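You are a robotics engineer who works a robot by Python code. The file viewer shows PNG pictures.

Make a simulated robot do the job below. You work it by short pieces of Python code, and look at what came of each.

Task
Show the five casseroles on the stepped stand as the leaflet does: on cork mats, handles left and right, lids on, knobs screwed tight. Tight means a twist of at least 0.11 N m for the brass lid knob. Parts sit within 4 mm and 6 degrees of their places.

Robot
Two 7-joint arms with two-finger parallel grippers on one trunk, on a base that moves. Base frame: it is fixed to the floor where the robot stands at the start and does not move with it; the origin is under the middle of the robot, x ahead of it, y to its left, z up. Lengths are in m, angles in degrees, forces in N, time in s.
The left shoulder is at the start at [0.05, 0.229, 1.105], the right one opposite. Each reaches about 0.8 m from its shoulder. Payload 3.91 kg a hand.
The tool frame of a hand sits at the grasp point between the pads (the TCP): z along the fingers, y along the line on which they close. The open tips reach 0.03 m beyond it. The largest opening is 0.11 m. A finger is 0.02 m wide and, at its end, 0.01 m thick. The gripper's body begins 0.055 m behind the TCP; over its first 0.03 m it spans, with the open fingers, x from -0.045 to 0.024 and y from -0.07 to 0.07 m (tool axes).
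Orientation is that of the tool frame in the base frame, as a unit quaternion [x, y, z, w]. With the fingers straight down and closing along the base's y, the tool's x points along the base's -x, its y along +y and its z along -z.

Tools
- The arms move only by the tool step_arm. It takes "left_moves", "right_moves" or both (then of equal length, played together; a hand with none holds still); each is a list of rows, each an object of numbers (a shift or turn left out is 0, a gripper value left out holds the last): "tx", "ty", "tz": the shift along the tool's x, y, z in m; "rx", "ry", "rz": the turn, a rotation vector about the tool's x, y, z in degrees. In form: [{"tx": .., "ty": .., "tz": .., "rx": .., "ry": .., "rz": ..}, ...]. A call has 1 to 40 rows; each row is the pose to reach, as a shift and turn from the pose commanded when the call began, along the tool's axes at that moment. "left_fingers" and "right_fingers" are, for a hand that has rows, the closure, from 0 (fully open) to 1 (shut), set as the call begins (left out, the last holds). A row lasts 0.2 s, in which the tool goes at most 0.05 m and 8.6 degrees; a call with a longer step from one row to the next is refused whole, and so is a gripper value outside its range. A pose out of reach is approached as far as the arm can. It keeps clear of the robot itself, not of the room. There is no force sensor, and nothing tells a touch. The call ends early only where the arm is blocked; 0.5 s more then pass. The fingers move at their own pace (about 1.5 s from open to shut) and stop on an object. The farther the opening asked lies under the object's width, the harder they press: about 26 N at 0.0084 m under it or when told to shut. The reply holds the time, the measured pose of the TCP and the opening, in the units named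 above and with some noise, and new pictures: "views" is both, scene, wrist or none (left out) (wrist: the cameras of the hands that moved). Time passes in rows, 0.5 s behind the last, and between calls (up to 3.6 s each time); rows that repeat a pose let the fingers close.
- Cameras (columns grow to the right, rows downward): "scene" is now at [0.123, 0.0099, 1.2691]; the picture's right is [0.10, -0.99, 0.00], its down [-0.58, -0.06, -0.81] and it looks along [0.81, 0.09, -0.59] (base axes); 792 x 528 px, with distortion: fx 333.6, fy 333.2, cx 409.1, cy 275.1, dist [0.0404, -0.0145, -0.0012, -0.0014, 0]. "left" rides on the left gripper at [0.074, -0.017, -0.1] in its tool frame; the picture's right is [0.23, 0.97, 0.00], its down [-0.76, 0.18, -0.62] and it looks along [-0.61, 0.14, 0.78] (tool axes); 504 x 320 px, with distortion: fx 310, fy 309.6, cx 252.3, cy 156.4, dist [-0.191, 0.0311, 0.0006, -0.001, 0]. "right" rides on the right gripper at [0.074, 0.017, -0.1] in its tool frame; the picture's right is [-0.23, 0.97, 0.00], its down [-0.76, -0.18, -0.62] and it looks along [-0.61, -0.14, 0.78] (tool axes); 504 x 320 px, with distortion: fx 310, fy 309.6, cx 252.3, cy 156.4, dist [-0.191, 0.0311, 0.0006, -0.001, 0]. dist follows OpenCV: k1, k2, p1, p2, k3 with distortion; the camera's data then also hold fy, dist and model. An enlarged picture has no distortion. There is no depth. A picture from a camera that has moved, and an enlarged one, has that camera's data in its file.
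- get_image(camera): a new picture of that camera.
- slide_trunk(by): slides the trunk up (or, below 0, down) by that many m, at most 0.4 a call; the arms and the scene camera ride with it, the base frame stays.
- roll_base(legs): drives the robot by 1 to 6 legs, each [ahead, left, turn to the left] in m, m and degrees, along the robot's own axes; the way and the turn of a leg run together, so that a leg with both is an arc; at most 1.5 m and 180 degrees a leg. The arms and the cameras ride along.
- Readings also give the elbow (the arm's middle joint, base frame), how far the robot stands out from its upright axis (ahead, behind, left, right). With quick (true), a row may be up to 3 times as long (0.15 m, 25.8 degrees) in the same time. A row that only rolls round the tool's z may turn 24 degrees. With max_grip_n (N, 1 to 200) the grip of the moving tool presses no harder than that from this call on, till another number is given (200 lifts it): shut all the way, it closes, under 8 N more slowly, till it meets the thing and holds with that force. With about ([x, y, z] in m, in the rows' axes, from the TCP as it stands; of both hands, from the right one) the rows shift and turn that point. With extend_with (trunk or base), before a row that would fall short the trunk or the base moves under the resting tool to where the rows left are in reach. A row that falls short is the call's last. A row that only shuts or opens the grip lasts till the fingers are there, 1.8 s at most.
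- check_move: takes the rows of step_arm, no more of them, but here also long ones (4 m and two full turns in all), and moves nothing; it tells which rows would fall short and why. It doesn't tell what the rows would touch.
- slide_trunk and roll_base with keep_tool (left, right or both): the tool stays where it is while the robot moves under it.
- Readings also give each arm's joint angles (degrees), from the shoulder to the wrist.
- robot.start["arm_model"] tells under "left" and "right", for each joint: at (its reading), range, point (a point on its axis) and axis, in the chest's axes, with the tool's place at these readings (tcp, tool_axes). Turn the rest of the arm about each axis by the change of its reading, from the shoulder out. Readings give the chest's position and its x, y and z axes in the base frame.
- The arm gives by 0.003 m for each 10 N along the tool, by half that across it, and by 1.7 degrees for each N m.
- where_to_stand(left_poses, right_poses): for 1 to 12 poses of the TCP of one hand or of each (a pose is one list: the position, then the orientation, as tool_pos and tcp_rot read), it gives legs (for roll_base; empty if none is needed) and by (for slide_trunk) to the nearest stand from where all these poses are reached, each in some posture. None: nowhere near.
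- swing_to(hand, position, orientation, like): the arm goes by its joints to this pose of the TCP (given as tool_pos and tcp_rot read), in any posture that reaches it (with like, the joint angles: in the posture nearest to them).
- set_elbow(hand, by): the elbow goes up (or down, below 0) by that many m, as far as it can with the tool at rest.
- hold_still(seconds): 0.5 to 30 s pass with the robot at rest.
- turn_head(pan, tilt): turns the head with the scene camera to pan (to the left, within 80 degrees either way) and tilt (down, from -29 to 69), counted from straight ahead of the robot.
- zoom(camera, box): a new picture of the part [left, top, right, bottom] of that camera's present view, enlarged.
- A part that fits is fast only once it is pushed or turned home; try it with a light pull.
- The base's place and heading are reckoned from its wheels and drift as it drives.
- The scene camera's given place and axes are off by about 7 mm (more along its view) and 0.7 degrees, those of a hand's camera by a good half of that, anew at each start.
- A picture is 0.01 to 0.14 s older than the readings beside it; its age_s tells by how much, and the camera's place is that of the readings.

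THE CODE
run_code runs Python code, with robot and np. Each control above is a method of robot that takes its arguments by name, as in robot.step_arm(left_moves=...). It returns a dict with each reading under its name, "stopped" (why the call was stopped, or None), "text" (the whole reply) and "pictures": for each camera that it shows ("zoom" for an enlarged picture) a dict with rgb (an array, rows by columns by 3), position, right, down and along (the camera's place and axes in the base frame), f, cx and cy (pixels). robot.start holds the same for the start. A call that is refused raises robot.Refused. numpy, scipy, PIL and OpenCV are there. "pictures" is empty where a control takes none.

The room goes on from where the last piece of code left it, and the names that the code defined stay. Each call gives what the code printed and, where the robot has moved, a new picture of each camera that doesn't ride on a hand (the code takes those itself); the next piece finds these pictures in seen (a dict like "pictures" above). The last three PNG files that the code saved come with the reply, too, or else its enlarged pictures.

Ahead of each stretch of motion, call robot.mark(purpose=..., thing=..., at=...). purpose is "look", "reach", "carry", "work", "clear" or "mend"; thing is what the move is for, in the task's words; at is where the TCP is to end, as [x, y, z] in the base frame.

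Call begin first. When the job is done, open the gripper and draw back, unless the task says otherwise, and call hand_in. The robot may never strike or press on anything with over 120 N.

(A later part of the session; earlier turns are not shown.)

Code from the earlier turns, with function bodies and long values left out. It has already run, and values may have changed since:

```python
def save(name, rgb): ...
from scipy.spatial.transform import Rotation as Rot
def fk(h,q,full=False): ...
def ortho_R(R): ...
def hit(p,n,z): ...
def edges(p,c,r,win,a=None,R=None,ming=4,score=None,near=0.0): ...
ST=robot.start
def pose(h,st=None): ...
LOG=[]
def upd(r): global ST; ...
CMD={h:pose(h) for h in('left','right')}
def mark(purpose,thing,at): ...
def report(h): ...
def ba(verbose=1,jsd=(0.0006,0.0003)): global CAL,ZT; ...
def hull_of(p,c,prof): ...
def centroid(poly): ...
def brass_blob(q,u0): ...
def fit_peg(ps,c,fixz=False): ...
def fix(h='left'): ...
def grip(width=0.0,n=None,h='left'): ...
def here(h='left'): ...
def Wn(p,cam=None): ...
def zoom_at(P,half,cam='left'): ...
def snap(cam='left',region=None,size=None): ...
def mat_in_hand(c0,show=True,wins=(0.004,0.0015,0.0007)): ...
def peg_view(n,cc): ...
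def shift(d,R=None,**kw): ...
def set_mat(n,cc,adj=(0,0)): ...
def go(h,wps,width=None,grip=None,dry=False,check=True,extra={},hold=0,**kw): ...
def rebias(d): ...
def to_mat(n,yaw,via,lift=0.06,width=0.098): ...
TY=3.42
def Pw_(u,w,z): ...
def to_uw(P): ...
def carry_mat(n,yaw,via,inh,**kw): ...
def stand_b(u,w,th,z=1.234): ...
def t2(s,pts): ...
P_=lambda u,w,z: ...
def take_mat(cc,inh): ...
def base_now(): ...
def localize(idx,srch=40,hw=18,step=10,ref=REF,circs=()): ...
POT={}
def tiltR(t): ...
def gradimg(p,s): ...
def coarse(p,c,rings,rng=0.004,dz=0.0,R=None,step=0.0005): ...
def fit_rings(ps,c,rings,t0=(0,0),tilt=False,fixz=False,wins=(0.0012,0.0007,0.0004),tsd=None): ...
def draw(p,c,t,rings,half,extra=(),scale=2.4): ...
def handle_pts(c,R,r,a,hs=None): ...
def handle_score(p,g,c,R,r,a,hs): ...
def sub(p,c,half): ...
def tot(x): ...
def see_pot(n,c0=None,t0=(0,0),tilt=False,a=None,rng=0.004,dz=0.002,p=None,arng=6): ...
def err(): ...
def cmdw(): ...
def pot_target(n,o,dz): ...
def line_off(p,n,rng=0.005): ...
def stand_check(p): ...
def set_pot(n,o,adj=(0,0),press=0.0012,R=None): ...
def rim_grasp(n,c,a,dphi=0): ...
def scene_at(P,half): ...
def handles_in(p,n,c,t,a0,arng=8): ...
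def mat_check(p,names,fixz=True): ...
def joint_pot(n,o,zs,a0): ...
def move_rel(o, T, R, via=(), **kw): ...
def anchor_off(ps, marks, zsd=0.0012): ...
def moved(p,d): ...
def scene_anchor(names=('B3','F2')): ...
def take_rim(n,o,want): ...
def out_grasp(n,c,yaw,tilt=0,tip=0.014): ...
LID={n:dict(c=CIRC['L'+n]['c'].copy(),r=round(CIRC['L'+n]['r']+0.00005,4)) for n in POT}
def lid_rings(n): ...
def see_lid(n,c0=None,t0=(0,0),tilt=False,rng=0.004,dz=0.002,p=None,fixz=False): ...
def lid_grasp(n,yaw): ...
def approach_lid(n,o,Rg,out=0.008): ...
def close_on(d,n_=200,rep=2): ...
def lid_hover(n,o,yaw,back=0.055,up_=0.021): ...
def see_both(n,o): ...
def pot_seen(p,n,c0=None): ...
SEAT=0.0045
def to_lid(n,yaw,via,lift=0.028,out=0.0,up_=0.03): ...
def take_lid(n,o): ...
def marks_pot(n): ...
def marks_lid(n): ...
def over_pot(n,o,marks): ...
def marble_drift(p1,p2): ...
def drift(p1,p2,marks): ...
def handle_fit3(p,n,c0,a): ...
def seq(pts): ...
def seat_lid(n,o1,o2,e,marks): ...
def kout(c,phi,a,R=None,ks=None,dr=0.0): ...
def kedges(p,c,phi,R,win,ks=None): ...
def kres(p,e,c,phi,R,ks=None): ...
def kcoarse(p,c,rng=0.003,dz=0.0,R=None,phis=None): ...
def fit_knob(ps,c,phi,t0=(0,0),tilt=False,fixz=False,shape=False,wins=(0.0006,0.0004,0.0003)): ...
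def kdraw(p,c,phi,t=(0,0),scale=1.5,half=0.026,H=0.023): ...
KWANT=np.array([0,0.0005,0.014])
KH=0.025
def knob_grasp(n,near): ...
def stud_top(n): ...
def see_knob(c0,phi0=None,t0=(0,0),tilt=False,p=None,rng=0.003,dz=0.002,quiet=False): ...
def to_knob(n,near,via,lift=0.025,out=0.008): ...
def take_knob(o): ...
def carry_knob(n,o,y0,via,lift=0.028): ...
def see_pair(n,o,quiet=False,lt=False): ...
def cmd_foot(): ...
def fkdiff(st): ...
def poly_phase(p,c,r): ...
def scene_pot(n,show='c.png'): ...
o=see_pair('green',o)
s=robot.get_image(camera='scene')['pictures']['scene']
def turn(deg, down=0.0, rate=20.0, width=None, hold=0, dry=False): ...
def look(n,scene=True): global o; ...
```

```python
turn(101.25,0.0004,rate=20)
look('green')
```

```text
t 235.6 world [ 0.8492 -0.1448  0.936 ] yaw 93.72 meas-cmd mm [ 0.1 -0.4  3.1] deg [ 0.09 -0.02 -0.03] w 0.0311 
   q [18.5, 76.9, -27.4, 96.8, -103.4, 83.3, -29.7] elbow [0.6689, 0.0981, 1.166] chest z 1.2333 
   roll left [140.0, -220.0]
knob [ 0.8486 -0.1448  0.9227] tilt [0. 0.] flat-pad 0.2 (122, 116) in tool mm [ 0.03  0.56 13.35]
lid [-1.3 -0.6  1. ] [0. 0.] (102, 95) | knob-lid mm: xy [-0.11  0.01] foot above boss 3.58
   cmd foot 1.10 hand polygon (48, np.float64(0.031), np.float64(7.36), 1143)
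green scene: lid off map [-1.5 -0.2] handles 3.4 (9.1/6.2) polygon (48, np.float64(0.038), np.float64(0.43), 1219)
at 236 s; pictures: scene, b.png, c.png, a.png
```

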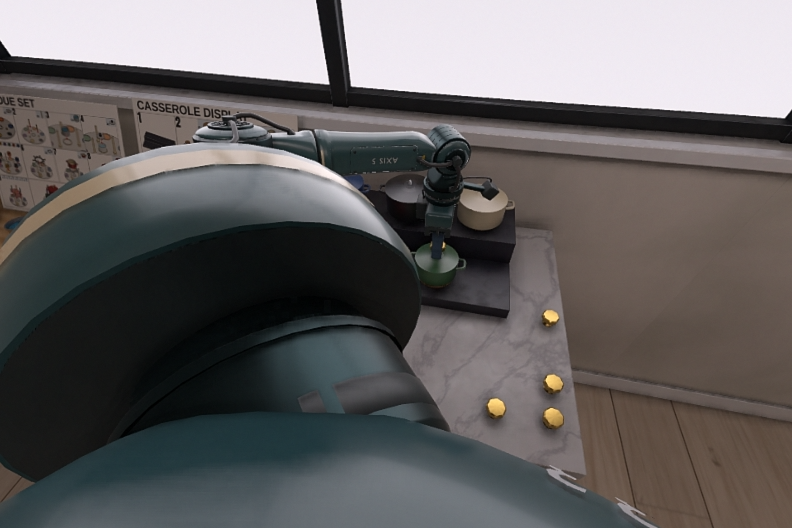

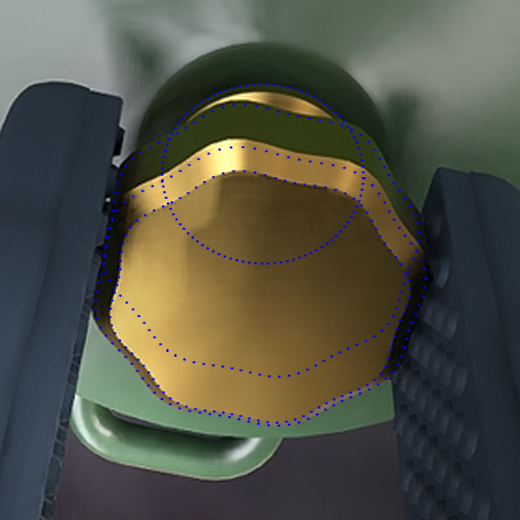

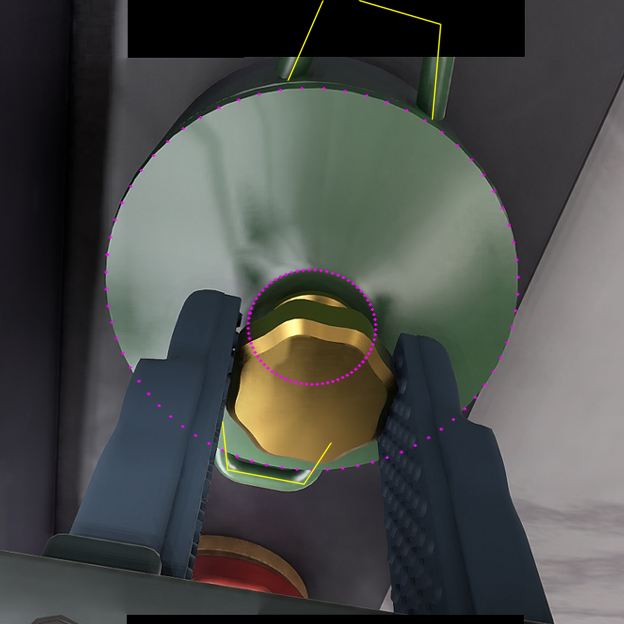

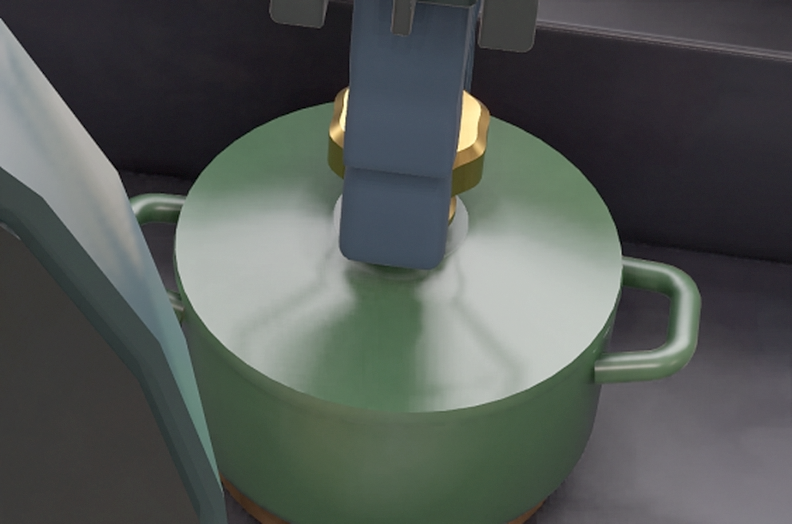

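```python
turn(133.75,0.0004,rate=22)
look('green')
```

```text
t 237.5 world [ 0.8479 -0.1451  0.9353] yaw -39.96 meas-cmd mm [-1.1 -0.8  2.8] deg [ 0.08 -0.22  0.04] w 0.0311 
   q [23.0, 78.6, -33.7, 97.0, -102.0, 81.2, -162.7] elbow [0.6748, 0.0976, 1.1714] chest z 1.2333 
   roll left [10.0, -350.0]
knob [ 0.8482 -0.1446  0.9222] tilt [0. 0.] flat-pad 0.1 (90, 88) in tool mm [ 0.15  0.55 13.17]
lid [-1.7 -0.4  0.7] [0. 0.] (101, 100) | knob-lid mm: xy [-0.16  0.  ] foot above boss 3.39
   cmd foot 0.70 hand polygon (48, np.float64(0.038), np.float64(7.08), 1175)
green scene: lid off map [-1.5 -0.2] handles 3.2 (9.3/6.4) polygon (48, np.float64(0.037), np.float64(0.09), 1086)
at 237 s; pictures: scene, b.png, c.png, a.png
```

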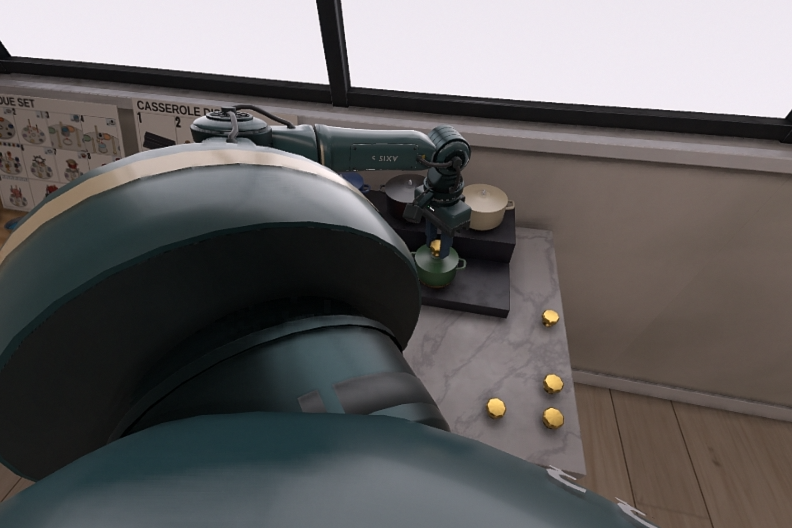

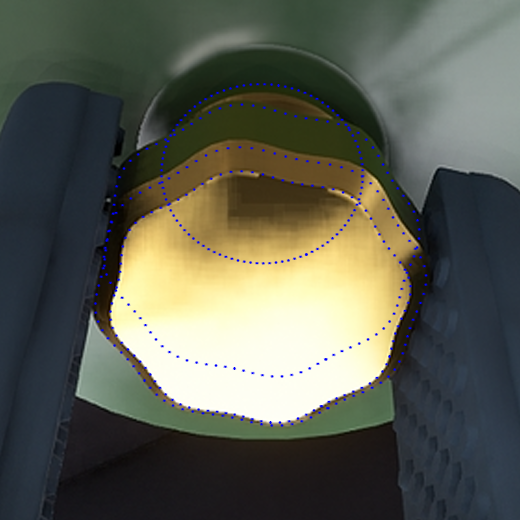

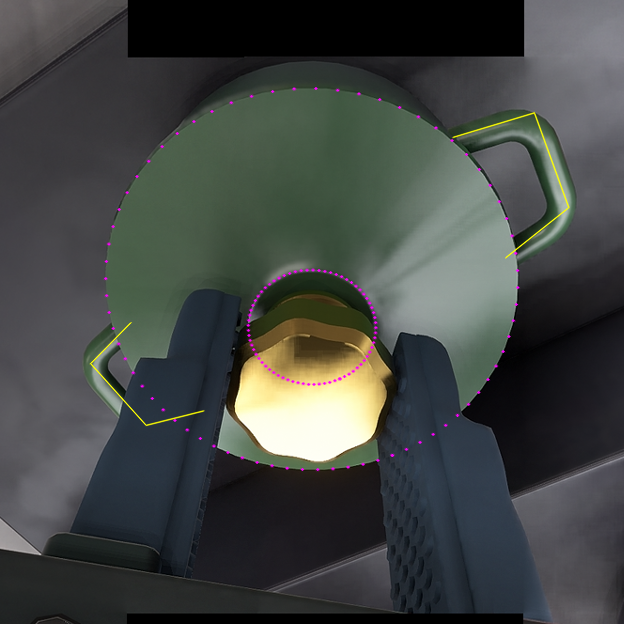

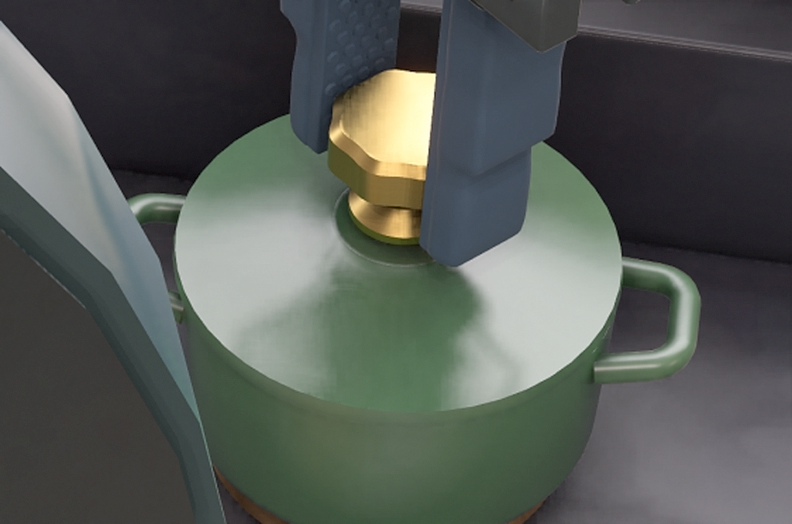

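```python
HIS=[]
def look(n,scene=True):
    global o
    o=see_pair(n,o); ph=poly_phase(o['p'],o['lid'],LID[n]['r'])
    d=(o['R'].T@(o['lid']-o['P']))[2]-0.0085-KH
    print('   cmd foot %.2f'%(cmd_foot()*1000),'lid dist %.2f'%(d*1000),'hand polygon %d %.3f %.2f'%ph[:3])
    HIS.append(dict(n=n,o=o,t=ST['t'],zs=scene_pot(n,'a.png') if scene else None))
for i in range(3): look('green')
turn(4,0.0)
for i in range(2): look('green')
```

```text
knob [ 0.8482 -0.1446  0.9222] tilt [0. 0.] flat-pad 0.1 (80, 78) in tool mm [ 0.16  0.55 13.15]
lid [-1.7 -0.4  0.7] [0. 0.] (101, 100) | knob-lid mm: xy [-0.17  0.01] foot above boss 3.41
   cmd foot 0.70 lid dist 16.56 hand polygon 48 0.037 7.10
green scene: lid off map [-1.5 -0.2] handles 3.2 (9.3/6.4) polygon (48, np.float64(0.039), np.float64(0.09), 1095)
knob [ 0.8482 -0.1446  0.9222] tilt [0. 0.] flat-pad 0.1 (87, 85) in tool mm [ 0.16  0.55 13.14]
lid [-1.7 -0.4  0.7] [0. 0.] (101, 100) | knob-lid mm: xy [-0.17  0.01] foot above boss 3.42
   cmd foot 0.70 lid dist 16.56 hand polygon 48 0.038 7.11
green scene: lid off map [-1.5 -0.2] handles 3.2 (9.3/6.4) polygon (48, np.float64(0.038), np.float64(0.11), 1092)
knob [ 0.8482 -0.1446  0.9222] tilt [0. 0.] flat-pad 0.1 (86, 84) in tool mm [ 0.16  0.55 13.15]
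lid [-1.7 -0.4  0.7] [0. 0.] (101, 100) | knob-lid mm: xy [-0.17  0.01] foot above boss 3.41
   cmd foot 0.70 lid dist 16.56 hand polygon 48 0.038 7.08
green scene: lid off map [-1.5 -0.2] handles 3.2 (9.3/6.4) polygon (48, np.float64(0.038), np.float64(0.11), 1090)
t 238.0 world [ 0.8491 -0.144   0.9354] yaw -43.94 meas-cmd mm [0.  0.3 2.9] deg [ 0.06 -0.11  0.06] w 0.0311 
   q [23.1, 78.6, -33.9, 97.0, -102.0, 81.1, -166.8] elbow [0.6748, 0.0976, 1.1714] chest z 1.2333 
   roll left [0.0, -360.0]
knob [ 0.8494 -0.1435  0.9222] tilt [0. 0.] flat-pad 0.1 (106, 103) in tool mm [ 0.12  0.56 13.21]
lid [-0.5  0.7  0.8] [0. 0.] (99, 97) | knob-lid mm: xy [-0.05  0.01] foot above boss 3.39
   cmd foot 0.70 lid dist 16.60 hand polygon 48 0.037 0.23
green scene: lid off map [-1.6 -0.2] handles 3.0 (9.2/6.3) polygon (48, np.float64(0.036), np.float64(0.24), 1121)
knob [ 0.8495 -0.1435  0.9221] tilt [0. 0.] flat-pad 0.1 (119, 115) in tool mm [ 0.1   0.56 13.25]
lid [-0.5  0.7  0.8] [0. 0.] (99, 97) | knob-lid mm: xy [-0.03  0.  ] foot above boss 3.36
   cmd foot 0.70 lid dist 16.60 hand polygon 48 0.037 0.23
green scene: lid off map [-1.5 -0.2] handles 3.0 (9.2/6.3) polygon (48, np.float64(0.036), np.float64(0.28), 1118)
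at 238 s; pictures: scene, b.png, c.png, a.png
```

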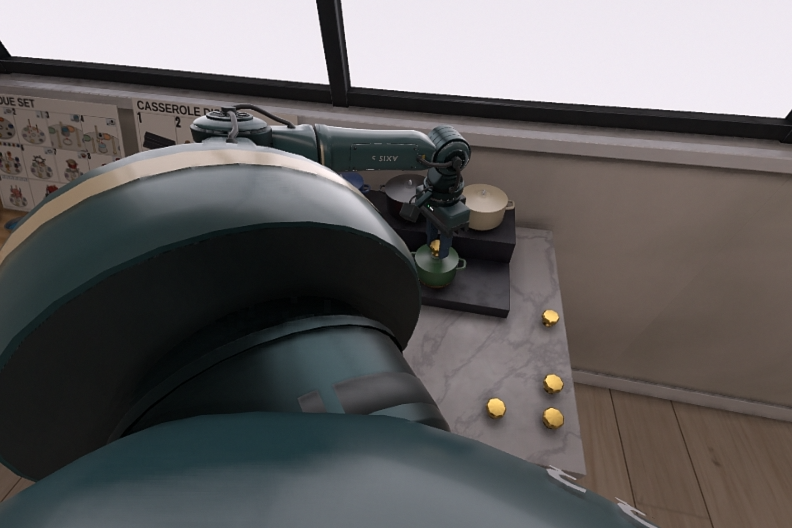

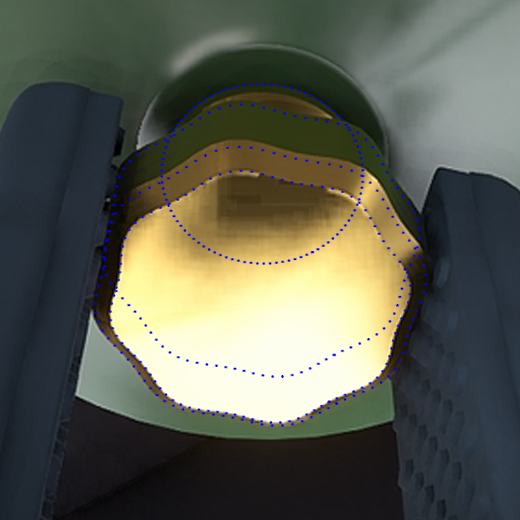

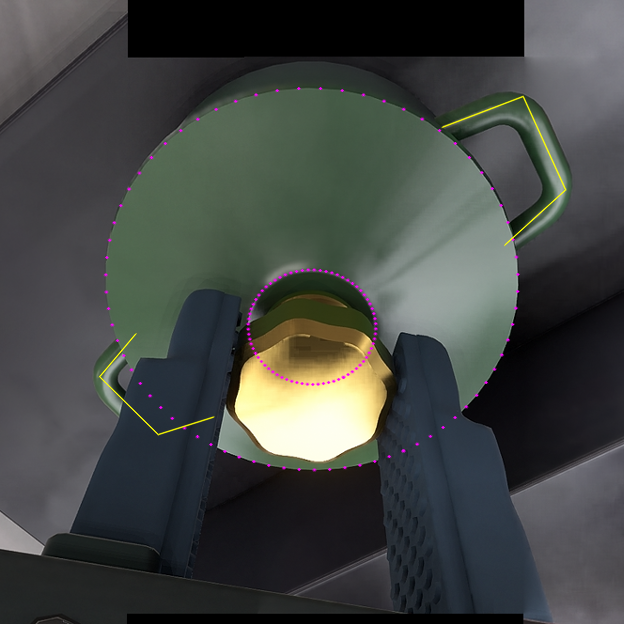

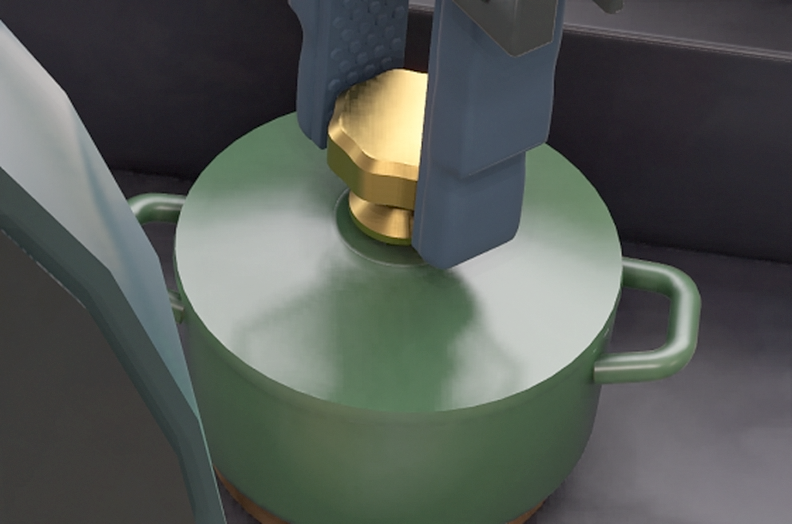

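```python
import cv2
def shift_of(a,b,box):
    x0,y0,x1,y1=box; A=cv2.cvtColor(a['rgb'].astype(np.uint8),cv2.COLOR_RGB2GRAY).astype(np.float32); B=cv2.cvtColor(b['rgb'].astype(np.uint8),cv2.COLOR_RGB2GRAY).astype(np.float32)
    M=np.eye(2,3,dtype=np.float32)
    cc,M=cv2.findTransformECC(A[y0:y1,x0:x1],B[y0:y1,x0:x1],M,cv2.MOTION_TRANSLATION,(3,100,1e-6),None,5); return round(cc,3),M[:,2].round(2)
a,b=HIS[2]['zs'][0],HIS[3]['zs'][0]
print(a['cx'],b['cx'],a['cy'],b['cy'],a['rgb'].shape)
print('right handle',shift_of(a,b,(625,245,712,390)),'left',shift_of(a,b,(140,185,185,230)),'front rim',shift_of(a,b,(300,380,520,440)))
```

```text
115.0 115.0 432.2 432.2 (524, 792, 3)
right handle (0.999, array([0.18, 0.16], dtype=float32)) left (0.997, array([ 0.17, -0.1 ], dtype=float32)) front rim (0.986, array([0.33, 0.  ], dtype=float32))
at 238 s; pictures: none, as the robot has not moved
```

```python
mark('work','brass lid knob',cmdw()[0])
c_k=o['c'].copy(); phi_k=o['phi']
turn(-315,-0.0010,rate=23.5,width=0.044,hold=2)
o=see_knob(c_k,phi_k,rng=0.003); print('gripper',ST['left_gripper_width'])
o=see_pair('green',o); zs=scene_pot('green','a.png')
```

```text
t 242.2 world [ 0.8476 -0.1455  0.9335] yaw -88.86 meas-cmd mm [-1.5 -1.2 -0. ] deg [ 0.12 -0.1   0.14] w 0.0443 
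   q [10.4, 71.4, -14.5, 97.0, -108.6, 88.8, 146.2] elbow [0.6584, 0.0962, 1.133] chest z 1.234 
   roll left [320.0, -40.0]
knob [ 0.8482 -0.1452  0.921 ] tilt [0. 0.] flat-pad 1.3 (127, 126) in tool mm [ 0.32  0.57 12.49]
gripper 0.0443
knob [ 0.8482 -0.1452  0.921 ] tilt [0. 0.] flat-pad 1.2 (127, 126) in tool mm [ 0.32  0.56 12.48]
lid [-1.9 -0.7 -0.3] [0. 0.] (100, 94) | knob-lid mm: xy [ 0.01 -0.22] foot above boss 3.27
green scene: lid off map [-1.3 -0.1] handles 3.2 (9.0/6.1) polygon (48, np.float64(0.035), np.float64(0.19), 1202)
at 242 s; pictures: scene, b.png, c.png, a.png
```

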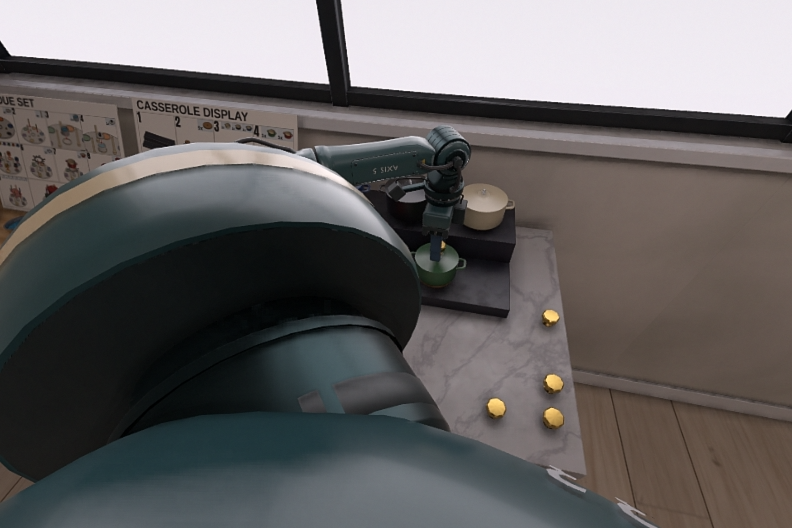

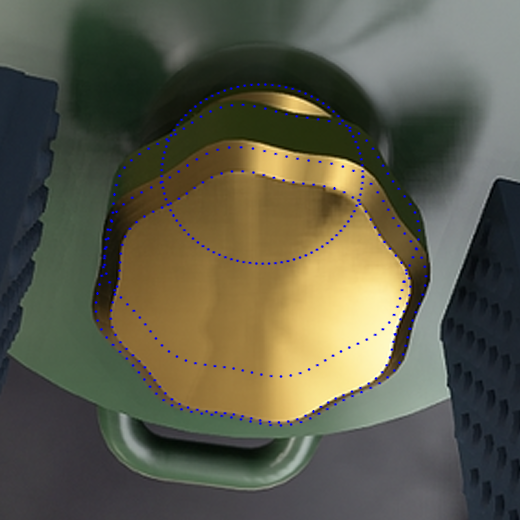

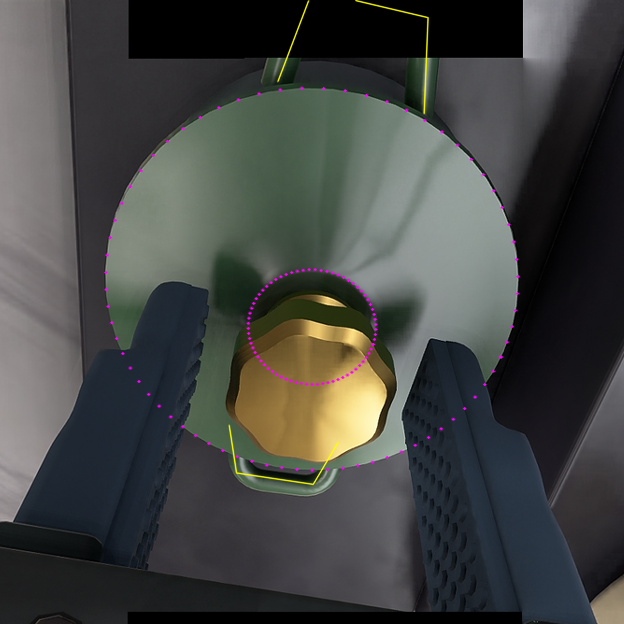

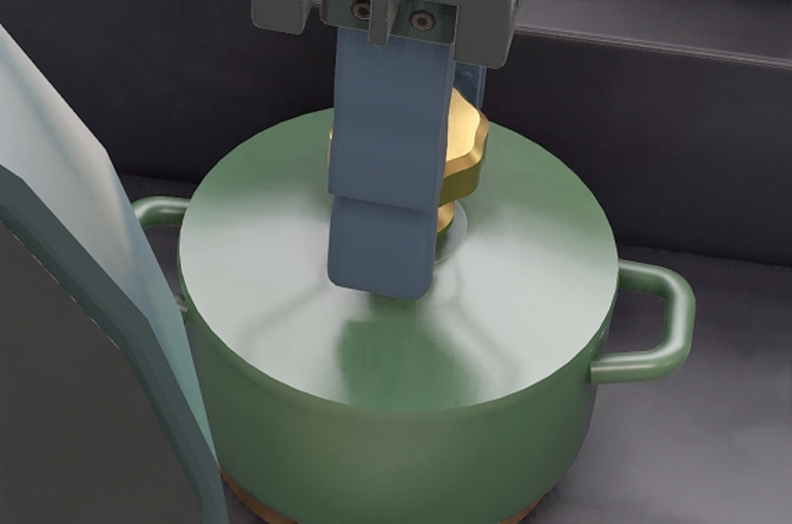

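```python
grip(0.0); Z0=cmdw()[0][2]-o['e'][2]
look('green',False)
turn(48.75,0.0005,rate=20)
look('green')
```

```text
t 242.9 world [ 0.8476 -0.1455  0.9334] yaw -88.76 meas-cmd mm [-1.4 -1.2 -0.1] deg [ 0.11 -0.05  0.24] w 0.0309 
   q [10.5, 71.4, -14.5, 97.0, -108.6, 88.9, 146.2] elbow [0.6584, 0.0962, 1.133] chest z 1.234 
knob [ 0.8482 -0.1452  0.9213] tilt [0. 0.] flat-pad -0.3 (126, 122) in tool mm [ 0.23  0.57 12.06]
lid [-1.7 -0.8  0.1] [0. 0.] (98, 90) | knob-lid mm: xy [-0.07 -0.23] foot above boss 3.21
   cmd foot 3.27 lid dist 15.27 hand polygon 48 0.039 0.26
t 244.1 world [ 0.8472 -0.1453  0.9341] yaw -137.78 meas-cmd mm [-1.9 -1.   1.1] deg [ 0.02 -0.01 -0.03] w 0.0309 
   q [13.0, 73.6, -19.1, 96.9, -106.4, 86.6, 97.9] elbow [0.6645, 0.0973, 1.1477] chest z 1.234 
   roll left [270.0, -90.0]
knob [ 0.8477 -0.1455  0.9221] tilt [0. 0.] flat-pad -0.4 (126, 126) in tool mm [ 0.27  0.55 12.  ]
lid [-2.2 -1.2  0.9] [0. 0.] (98, 96) | knob-lid mm: xy [-0.11 -0.06] foot above boss 3.13
   cmd foot 2.77 lid dist 15.13 hand polygon 48 0.036 6.47
green scene: lid off map [-1.4 -0.2] handles 3.2 (9.5/6.4) polygon (48, np.float64(0.039), np.float64(0.13), 1083)
at 244 s; pictures: scene, b.png, c.png, a.png
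```

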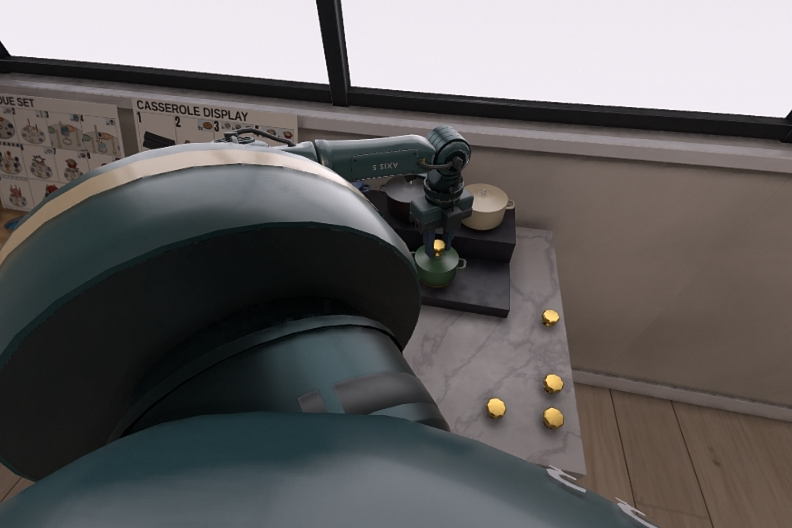

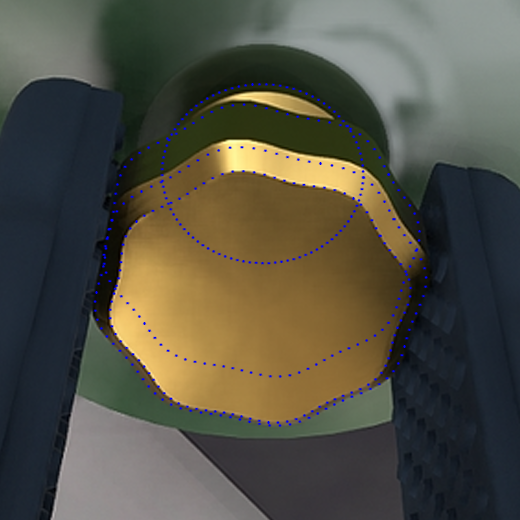

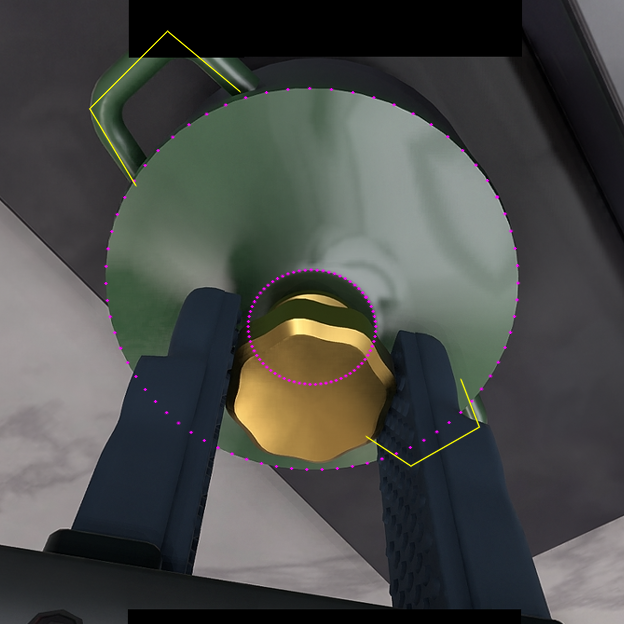

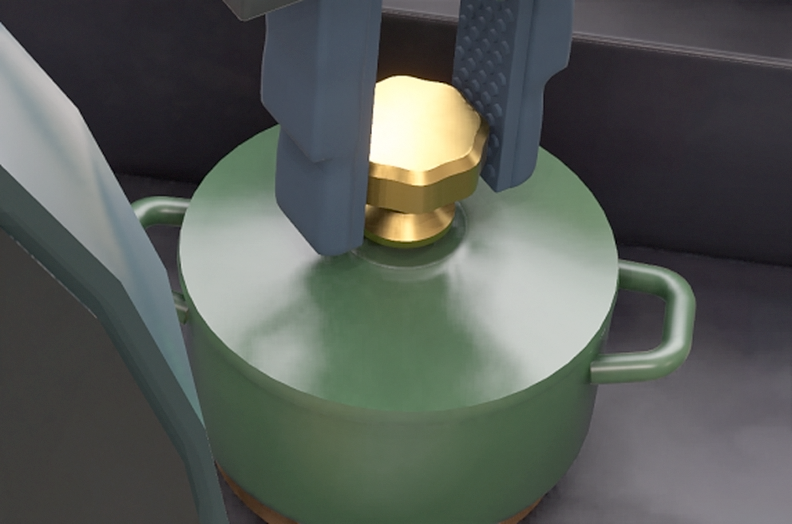

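```python
turn(131.25,0.0005,rate=23.5)
look('green')
ph=poly_phase(HIS[-1]['zs'][0],HIS[-1]['zs'][1],LID['green']['r'])[2]
if min(ph,7.5-ph)<0.7 and abs(HIS[-1]['zs'][2]-3.2)<0.7:
    turn(135,0.0004,rate=23.5); look('green')
```

```text
t 245.8 world [ 0.848  -0.1446  0.9337] yaw 90.98 meas-cmd mm [-1.  -0.2  1.2] deg [-0.02  0.01 -0.02] w 0.0309 
   q [18.3, 76.6, -27.1, 96.9, -103.8, 83.5, -32.3] elbow [0.6691, 0.0984, 1.1609] chest z 1.2336 
   roll left [140.0, -220.0]
knob [ 0.8475 -0.1449  0.9217] tilt [0. 0.] flat-pad -0.3 (124, 118) in tool mm [ 0.28  0.56 11.95]
lid [-2.6 -0.8  0.9] [0. 0.] (99, 89) | knob-lid mm: xy [0.04 0.12] foot above boss 2.78
   cmd foot 2.27 lid dist 14.73 hand polygon 48 0.034 5.50
green scene: lid off map [-1.3 -1.1] handles 3.4 (9.4/6.5) polygon (48, np.float64(0.038), np.float64(5.88), 1205)
at 246 s; pictures: scene, b.png, c.png, a.png
```

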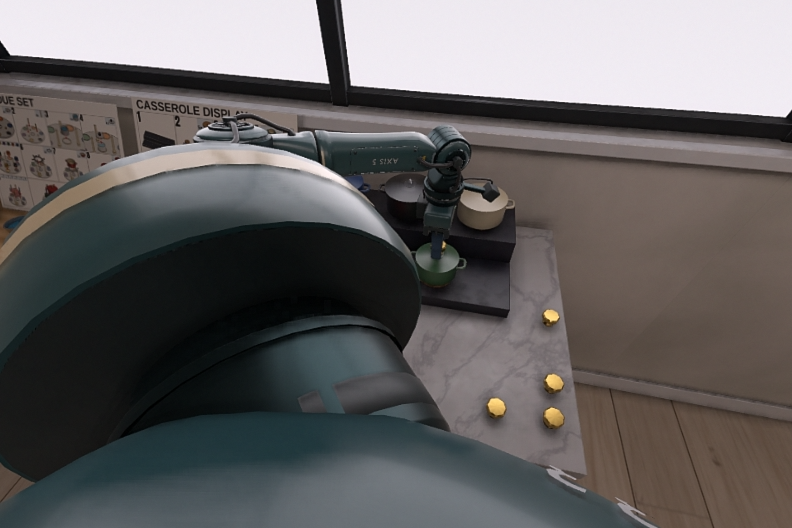

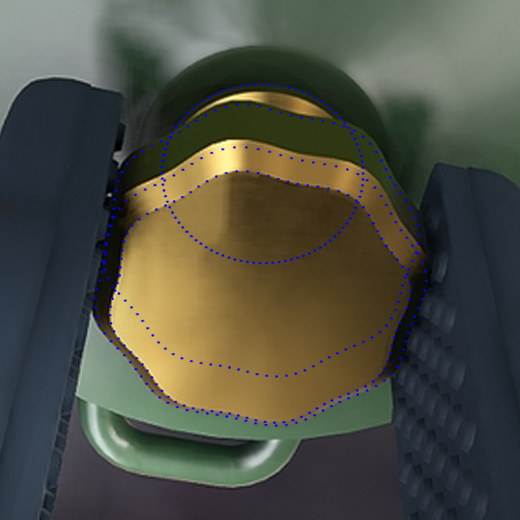

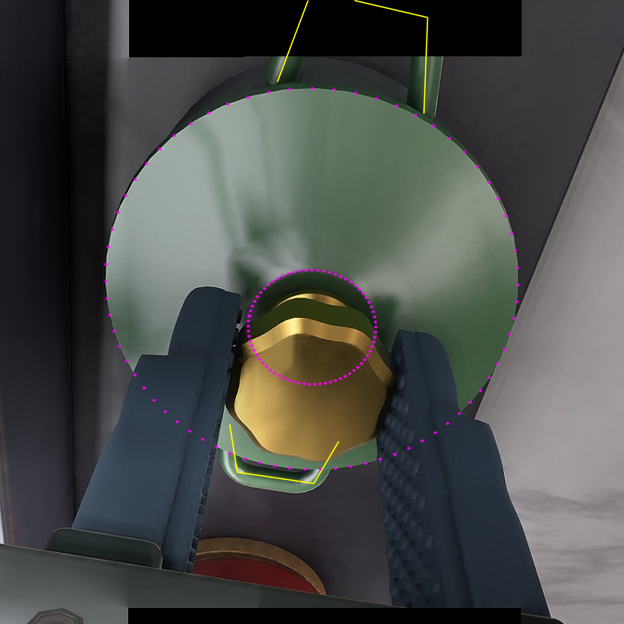

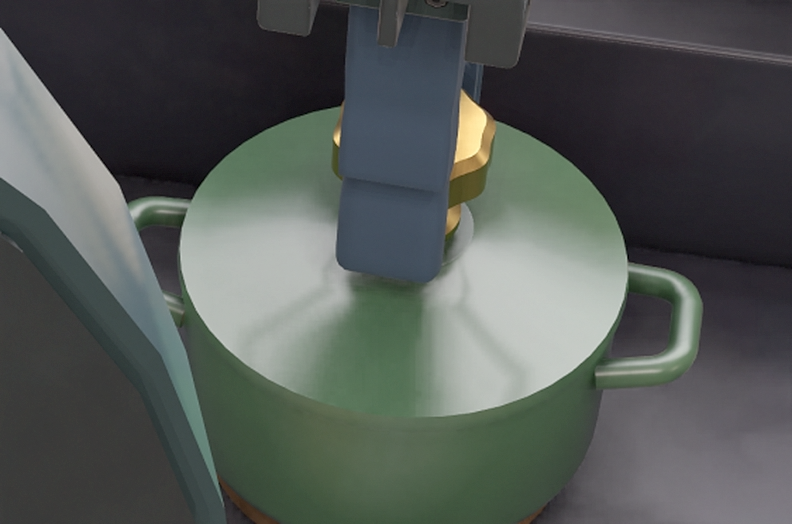

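```python
turn(11.25,0.0008,rate=12)
look('green')
```

```text
t 246.4 world [ 0.8489 -0.1452  0.9341] yaw 79.70 meas-cmd mm [-0.2 -0.9  2.4] deg [ 0.09 -0.14 -0.05] w 0.0309 
   q [18.7, 76.8, -27.7, 96.9, -103.6, 83.2, -43.5] elbow [0.6692, 0.0961, 1.1601] chest z 1.2337 
   roll left [130.0, -230.0]
knob [ 0.8483 -0.1454  0.9222] tilt [0. 0.] flat-pad -0.2 (127, 127) in tool mm [ 0.32  0.54 11.91]
lid [-1.7 -1.2  1.5] [0. 0.] (100, 92) | knob-lid mm: xy [-0.06  0.02] foot above boss 2.71
   cmd foot 1.47 lid dist 14.62 hand polygon 48 0.040 4.56
green scene: lid off map [-1.5 -1.1] handles 3.4 (9.2/6.5) polygon (48, np.float64(0.04), np.float64(5.97), 1229)
at 246 s; pictures: scene, b.png, c.png, a.png
```

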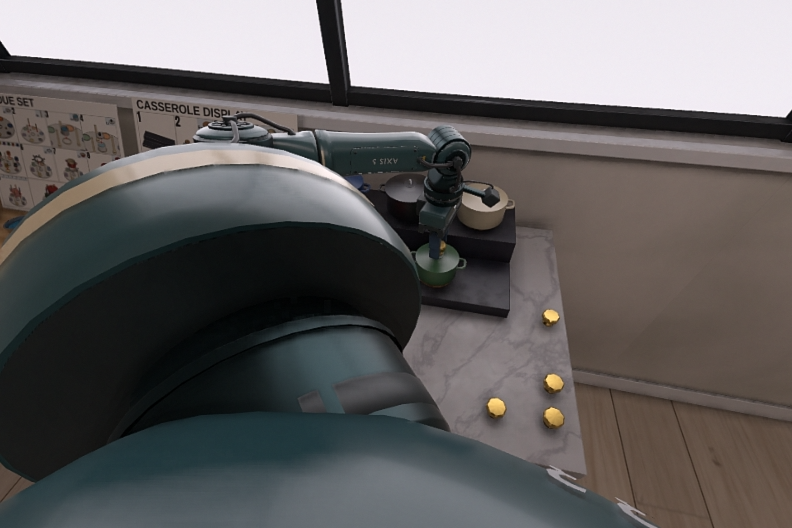

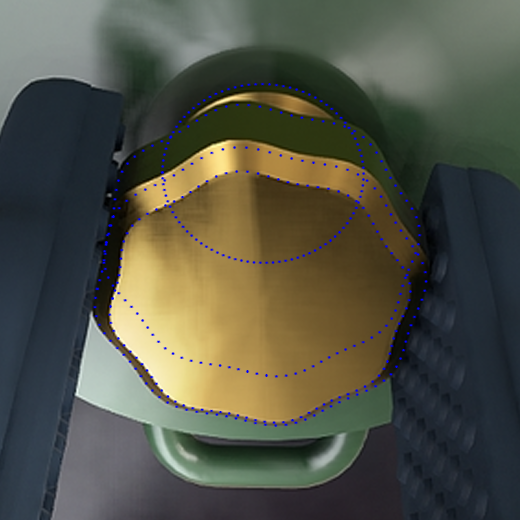

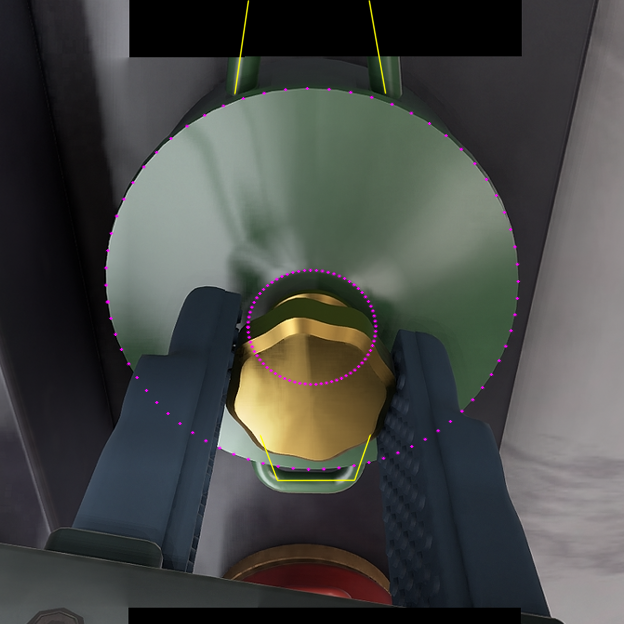

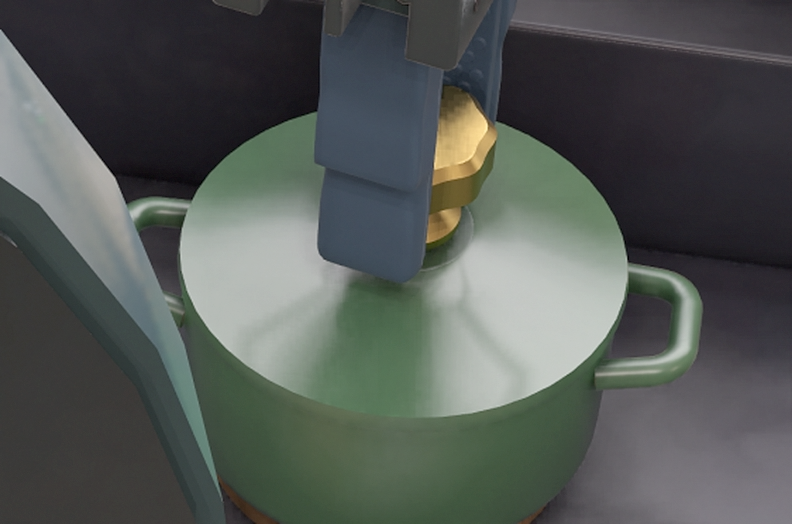

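```python
turn(123.75,0.0003,rate=23.5)
look('green')
```

```text
t 248.2 world [ 0.8481 -0.147   0.9334] yaw -44.19 meas-cmd mm [-0.9 -2.6  2. ] deg [-0.06 -0.12 -0.19] w 0.0309 
   q [22.9, 78.4, -33.6, 97.0, -102.1, 81.3, -166.9] elbow [0.6731, 0.0991, 1.1745] chest z 1.2336 
   roll left [0.0, -360.0]
knob [ 0.8482 -0.1463  0.9216] tilt [0. 0.] flat-pad -0.3 (90, 88) in tool mm [ 0.41  0.53 11.76]
lid [-1.7 -2.1  1.1] [0. 0.] (99, 93) | knob-lid mm: xy [-0.13  0.  ] foot above boss 2.48
   cmd foot 1.17 lid dist 14.25 hand polygon 48 0.033 5.14
green scene: lid off map [-2.1 -0.7] handles 3.2 (9.4/6.5) polygon (48, np.float64(0.041), np.float64(5.55), 1102)
at 248 s; pictures: scene, b.png, c.png, a.png
```

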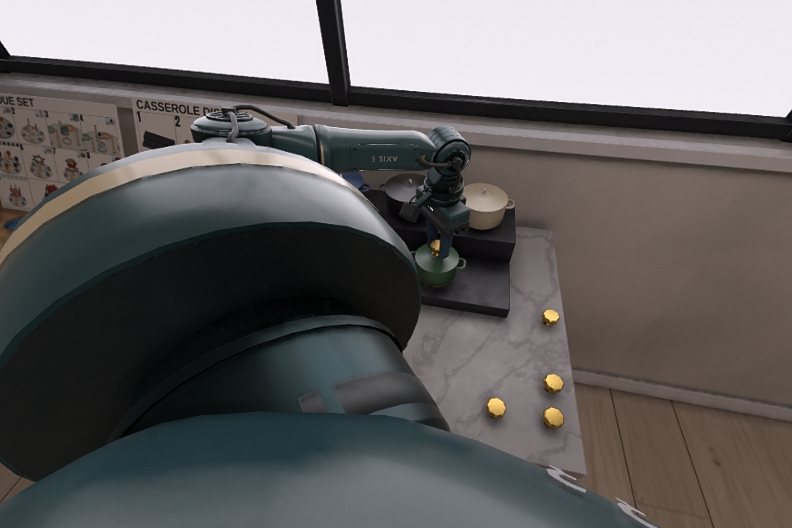

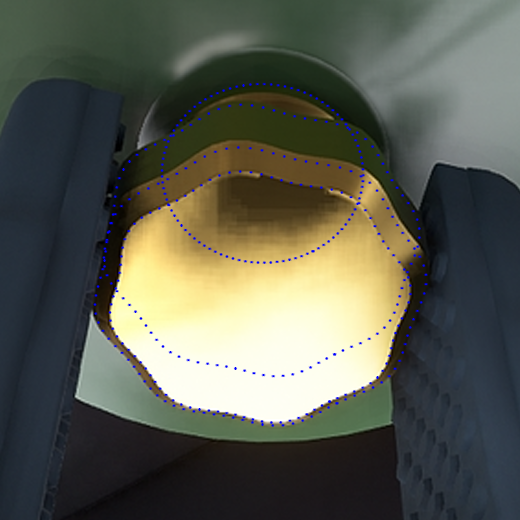

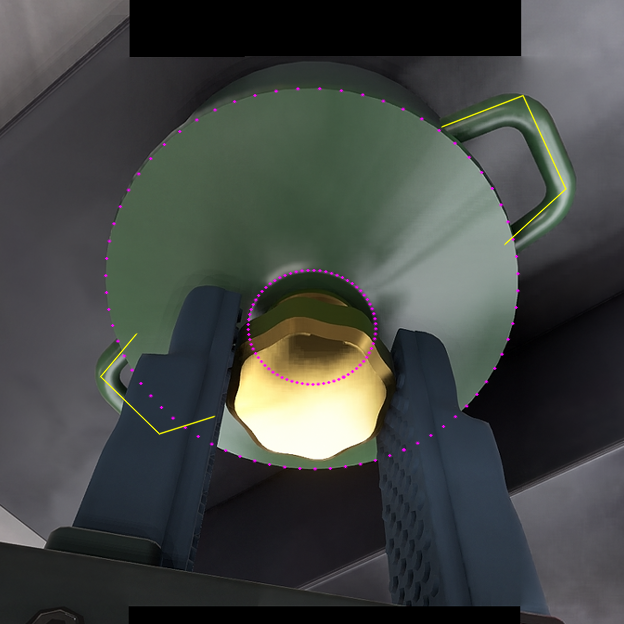

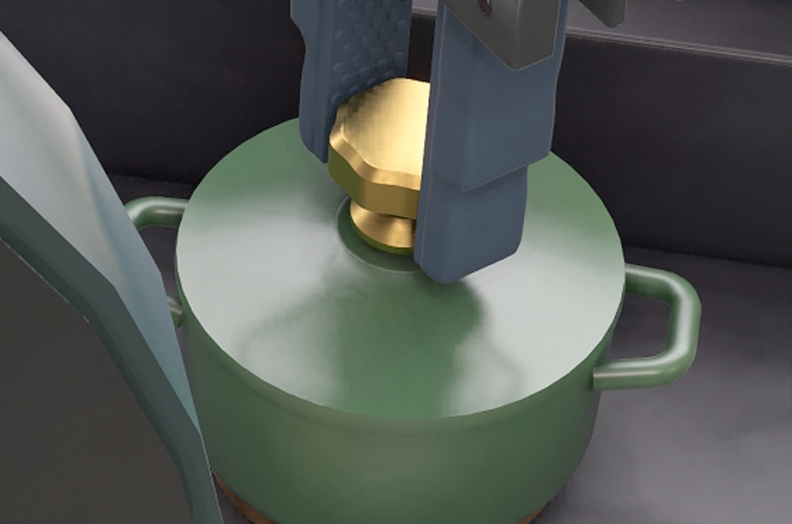

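```python
def turn(deg,down=0.0,rate=23.5,width=None,hold=0,dry=False,press=0.0):
    P,R=CMD['left']; n=max(1,int(np.ceil(abs(deg)/rate)))
    st=np.ones(n+(1 if n>2 else 0))
    if n>2: st[0]=st[-1]=0.5
    s=np.cumsum(st)/st.sum()
    rows=[dict(tx=0.0)]*hold+[dict(rz=float(deg*a),tz=float(down*a+press*min(1,(i+1)/min(3,len(s))))) for i,a in enumerate(s)]
    t=robot.check_move(left_moves=rows)['text']
    if dry: print(t); return
    if 'every row' not in t: raise RuntimeError(t)
    a=dict(left_moves=rows)
    if width is not None: a['left_fingers']=float(1-width/0.11)
    r=upd(robot.step_arm(**a)); CMD['left']=(P+R@[0,0,down+press],R@Rot.from_euler('z',deg,degrees=True).as_matrix())
    report('left')
    if r['stopped'] or 'short' in r['text']: print(r['text']); raise RuntimeError('stopped')
    return r
def rewind(n,up,deg=315):
    global o,Z0
    turn(-deg,press=-up,width=0.044,hold=2)
    o=see_knob(o['c'],o['phi'],rng=0.003,quiet=True); o=see_pair(n,o)
    assert np.abs(o['inh'][:2]-KWANT[:2]).max()<0.002 and abs(o['rel'])<6 and 0.010<o['inh'][2]<0.016
    grip(0.0); Z0=cmdw()[0][2]-o['e'][2]; assert 0.028<ST['left_gripper_width']<0.034
rewind('green',0.0025)
look('green',False)
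turn(315,0.0009,press=0.0012)
look('green')
```

```text
t 252.3 world [ 0.8472 -0.1459  0.9343] yaw -88.75 meas-cmd mm [-1.8 -1.6  0.4] deg [0.1  0.03 0.25] w 0.0439 
   q [11.1, 71.3, -15.0, 96.9, -108.5, 89.2, 146.4] elbow [0.6593, 0.0938, 1.1366] chest z 1.2337 
knob [ 0.8473 -0.1456  0.9207] tilt [0. 0.] flat-pad -0.3 (126, 126) in tool mm [ 0.3   0.15 13.57]
lid [-2.6 -1.3  0.3] [0. 0.] (97, 88) | knob-lid mm: xy [-0.04 -0.09] foot above boss 2.39
t 253.0 world [ 0.8482 -0.1466  0.9349] yaw -88.84 meas-cmd mm [-0.8 -2.2  1. ] deg [0.04 0.18 0.16] w 0.031 
   q [11.1, 71.3, -15.0, 96.9, -108.5, 89.2, 146.2] elbow [0.6593, 0.0938, 1.1366] chest z 1.2337 
knob [ 0.8487 -0.1465  0.9216] tilt [0. 0.] flat-pad -0.5 (127, 123) in tool mm [ 0.02  0.53 13.33]
lid [-1.3 -2.3  1.2] [0. 0.] (97, 90) | knob-lid mm: xy [0.   0.01] foot above boss 2.35
   cmd foot 2.39 lid dist 15.68 hand polygon 48 0.038 5.55
t 256.5 world [ 0.847  -0.1462  0.9341] yaw -44.01 meas-cmd mm [-2.1 -1.8  2.3] deg [-0.06  0.11 -0.01] w 0.031 
   q [23.5, 78.6, -34.4, 96.8, -101.6, 81.0, -166.9] elbow [0.6721, 0.0989, 1.1717] chest z 1.2337 
knob [ 0.8473 -0.1457  0.9209] tilt [0. 0.] flat-pad -0.5 (111, 109) in tool mm [ 0.06  0.53 13.24]
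lid [-2.7 -1.5  1.3] [0. 0.] (99, 95) | knob-lid mm: xy [-0.09 -0.01] foot above boss 1.60
   cmd foot 0.29 lid dist 14.83 hand polygon 48 0.036 5.00
green scene: lid off map [-1.7 -0.7] handles 2.8 (9.7/6.5) polygon (48, np.float64(0.038), np.float64(5.03), 1107)
at 256 s; pictures: scene, b.png, c.png, a.png
```

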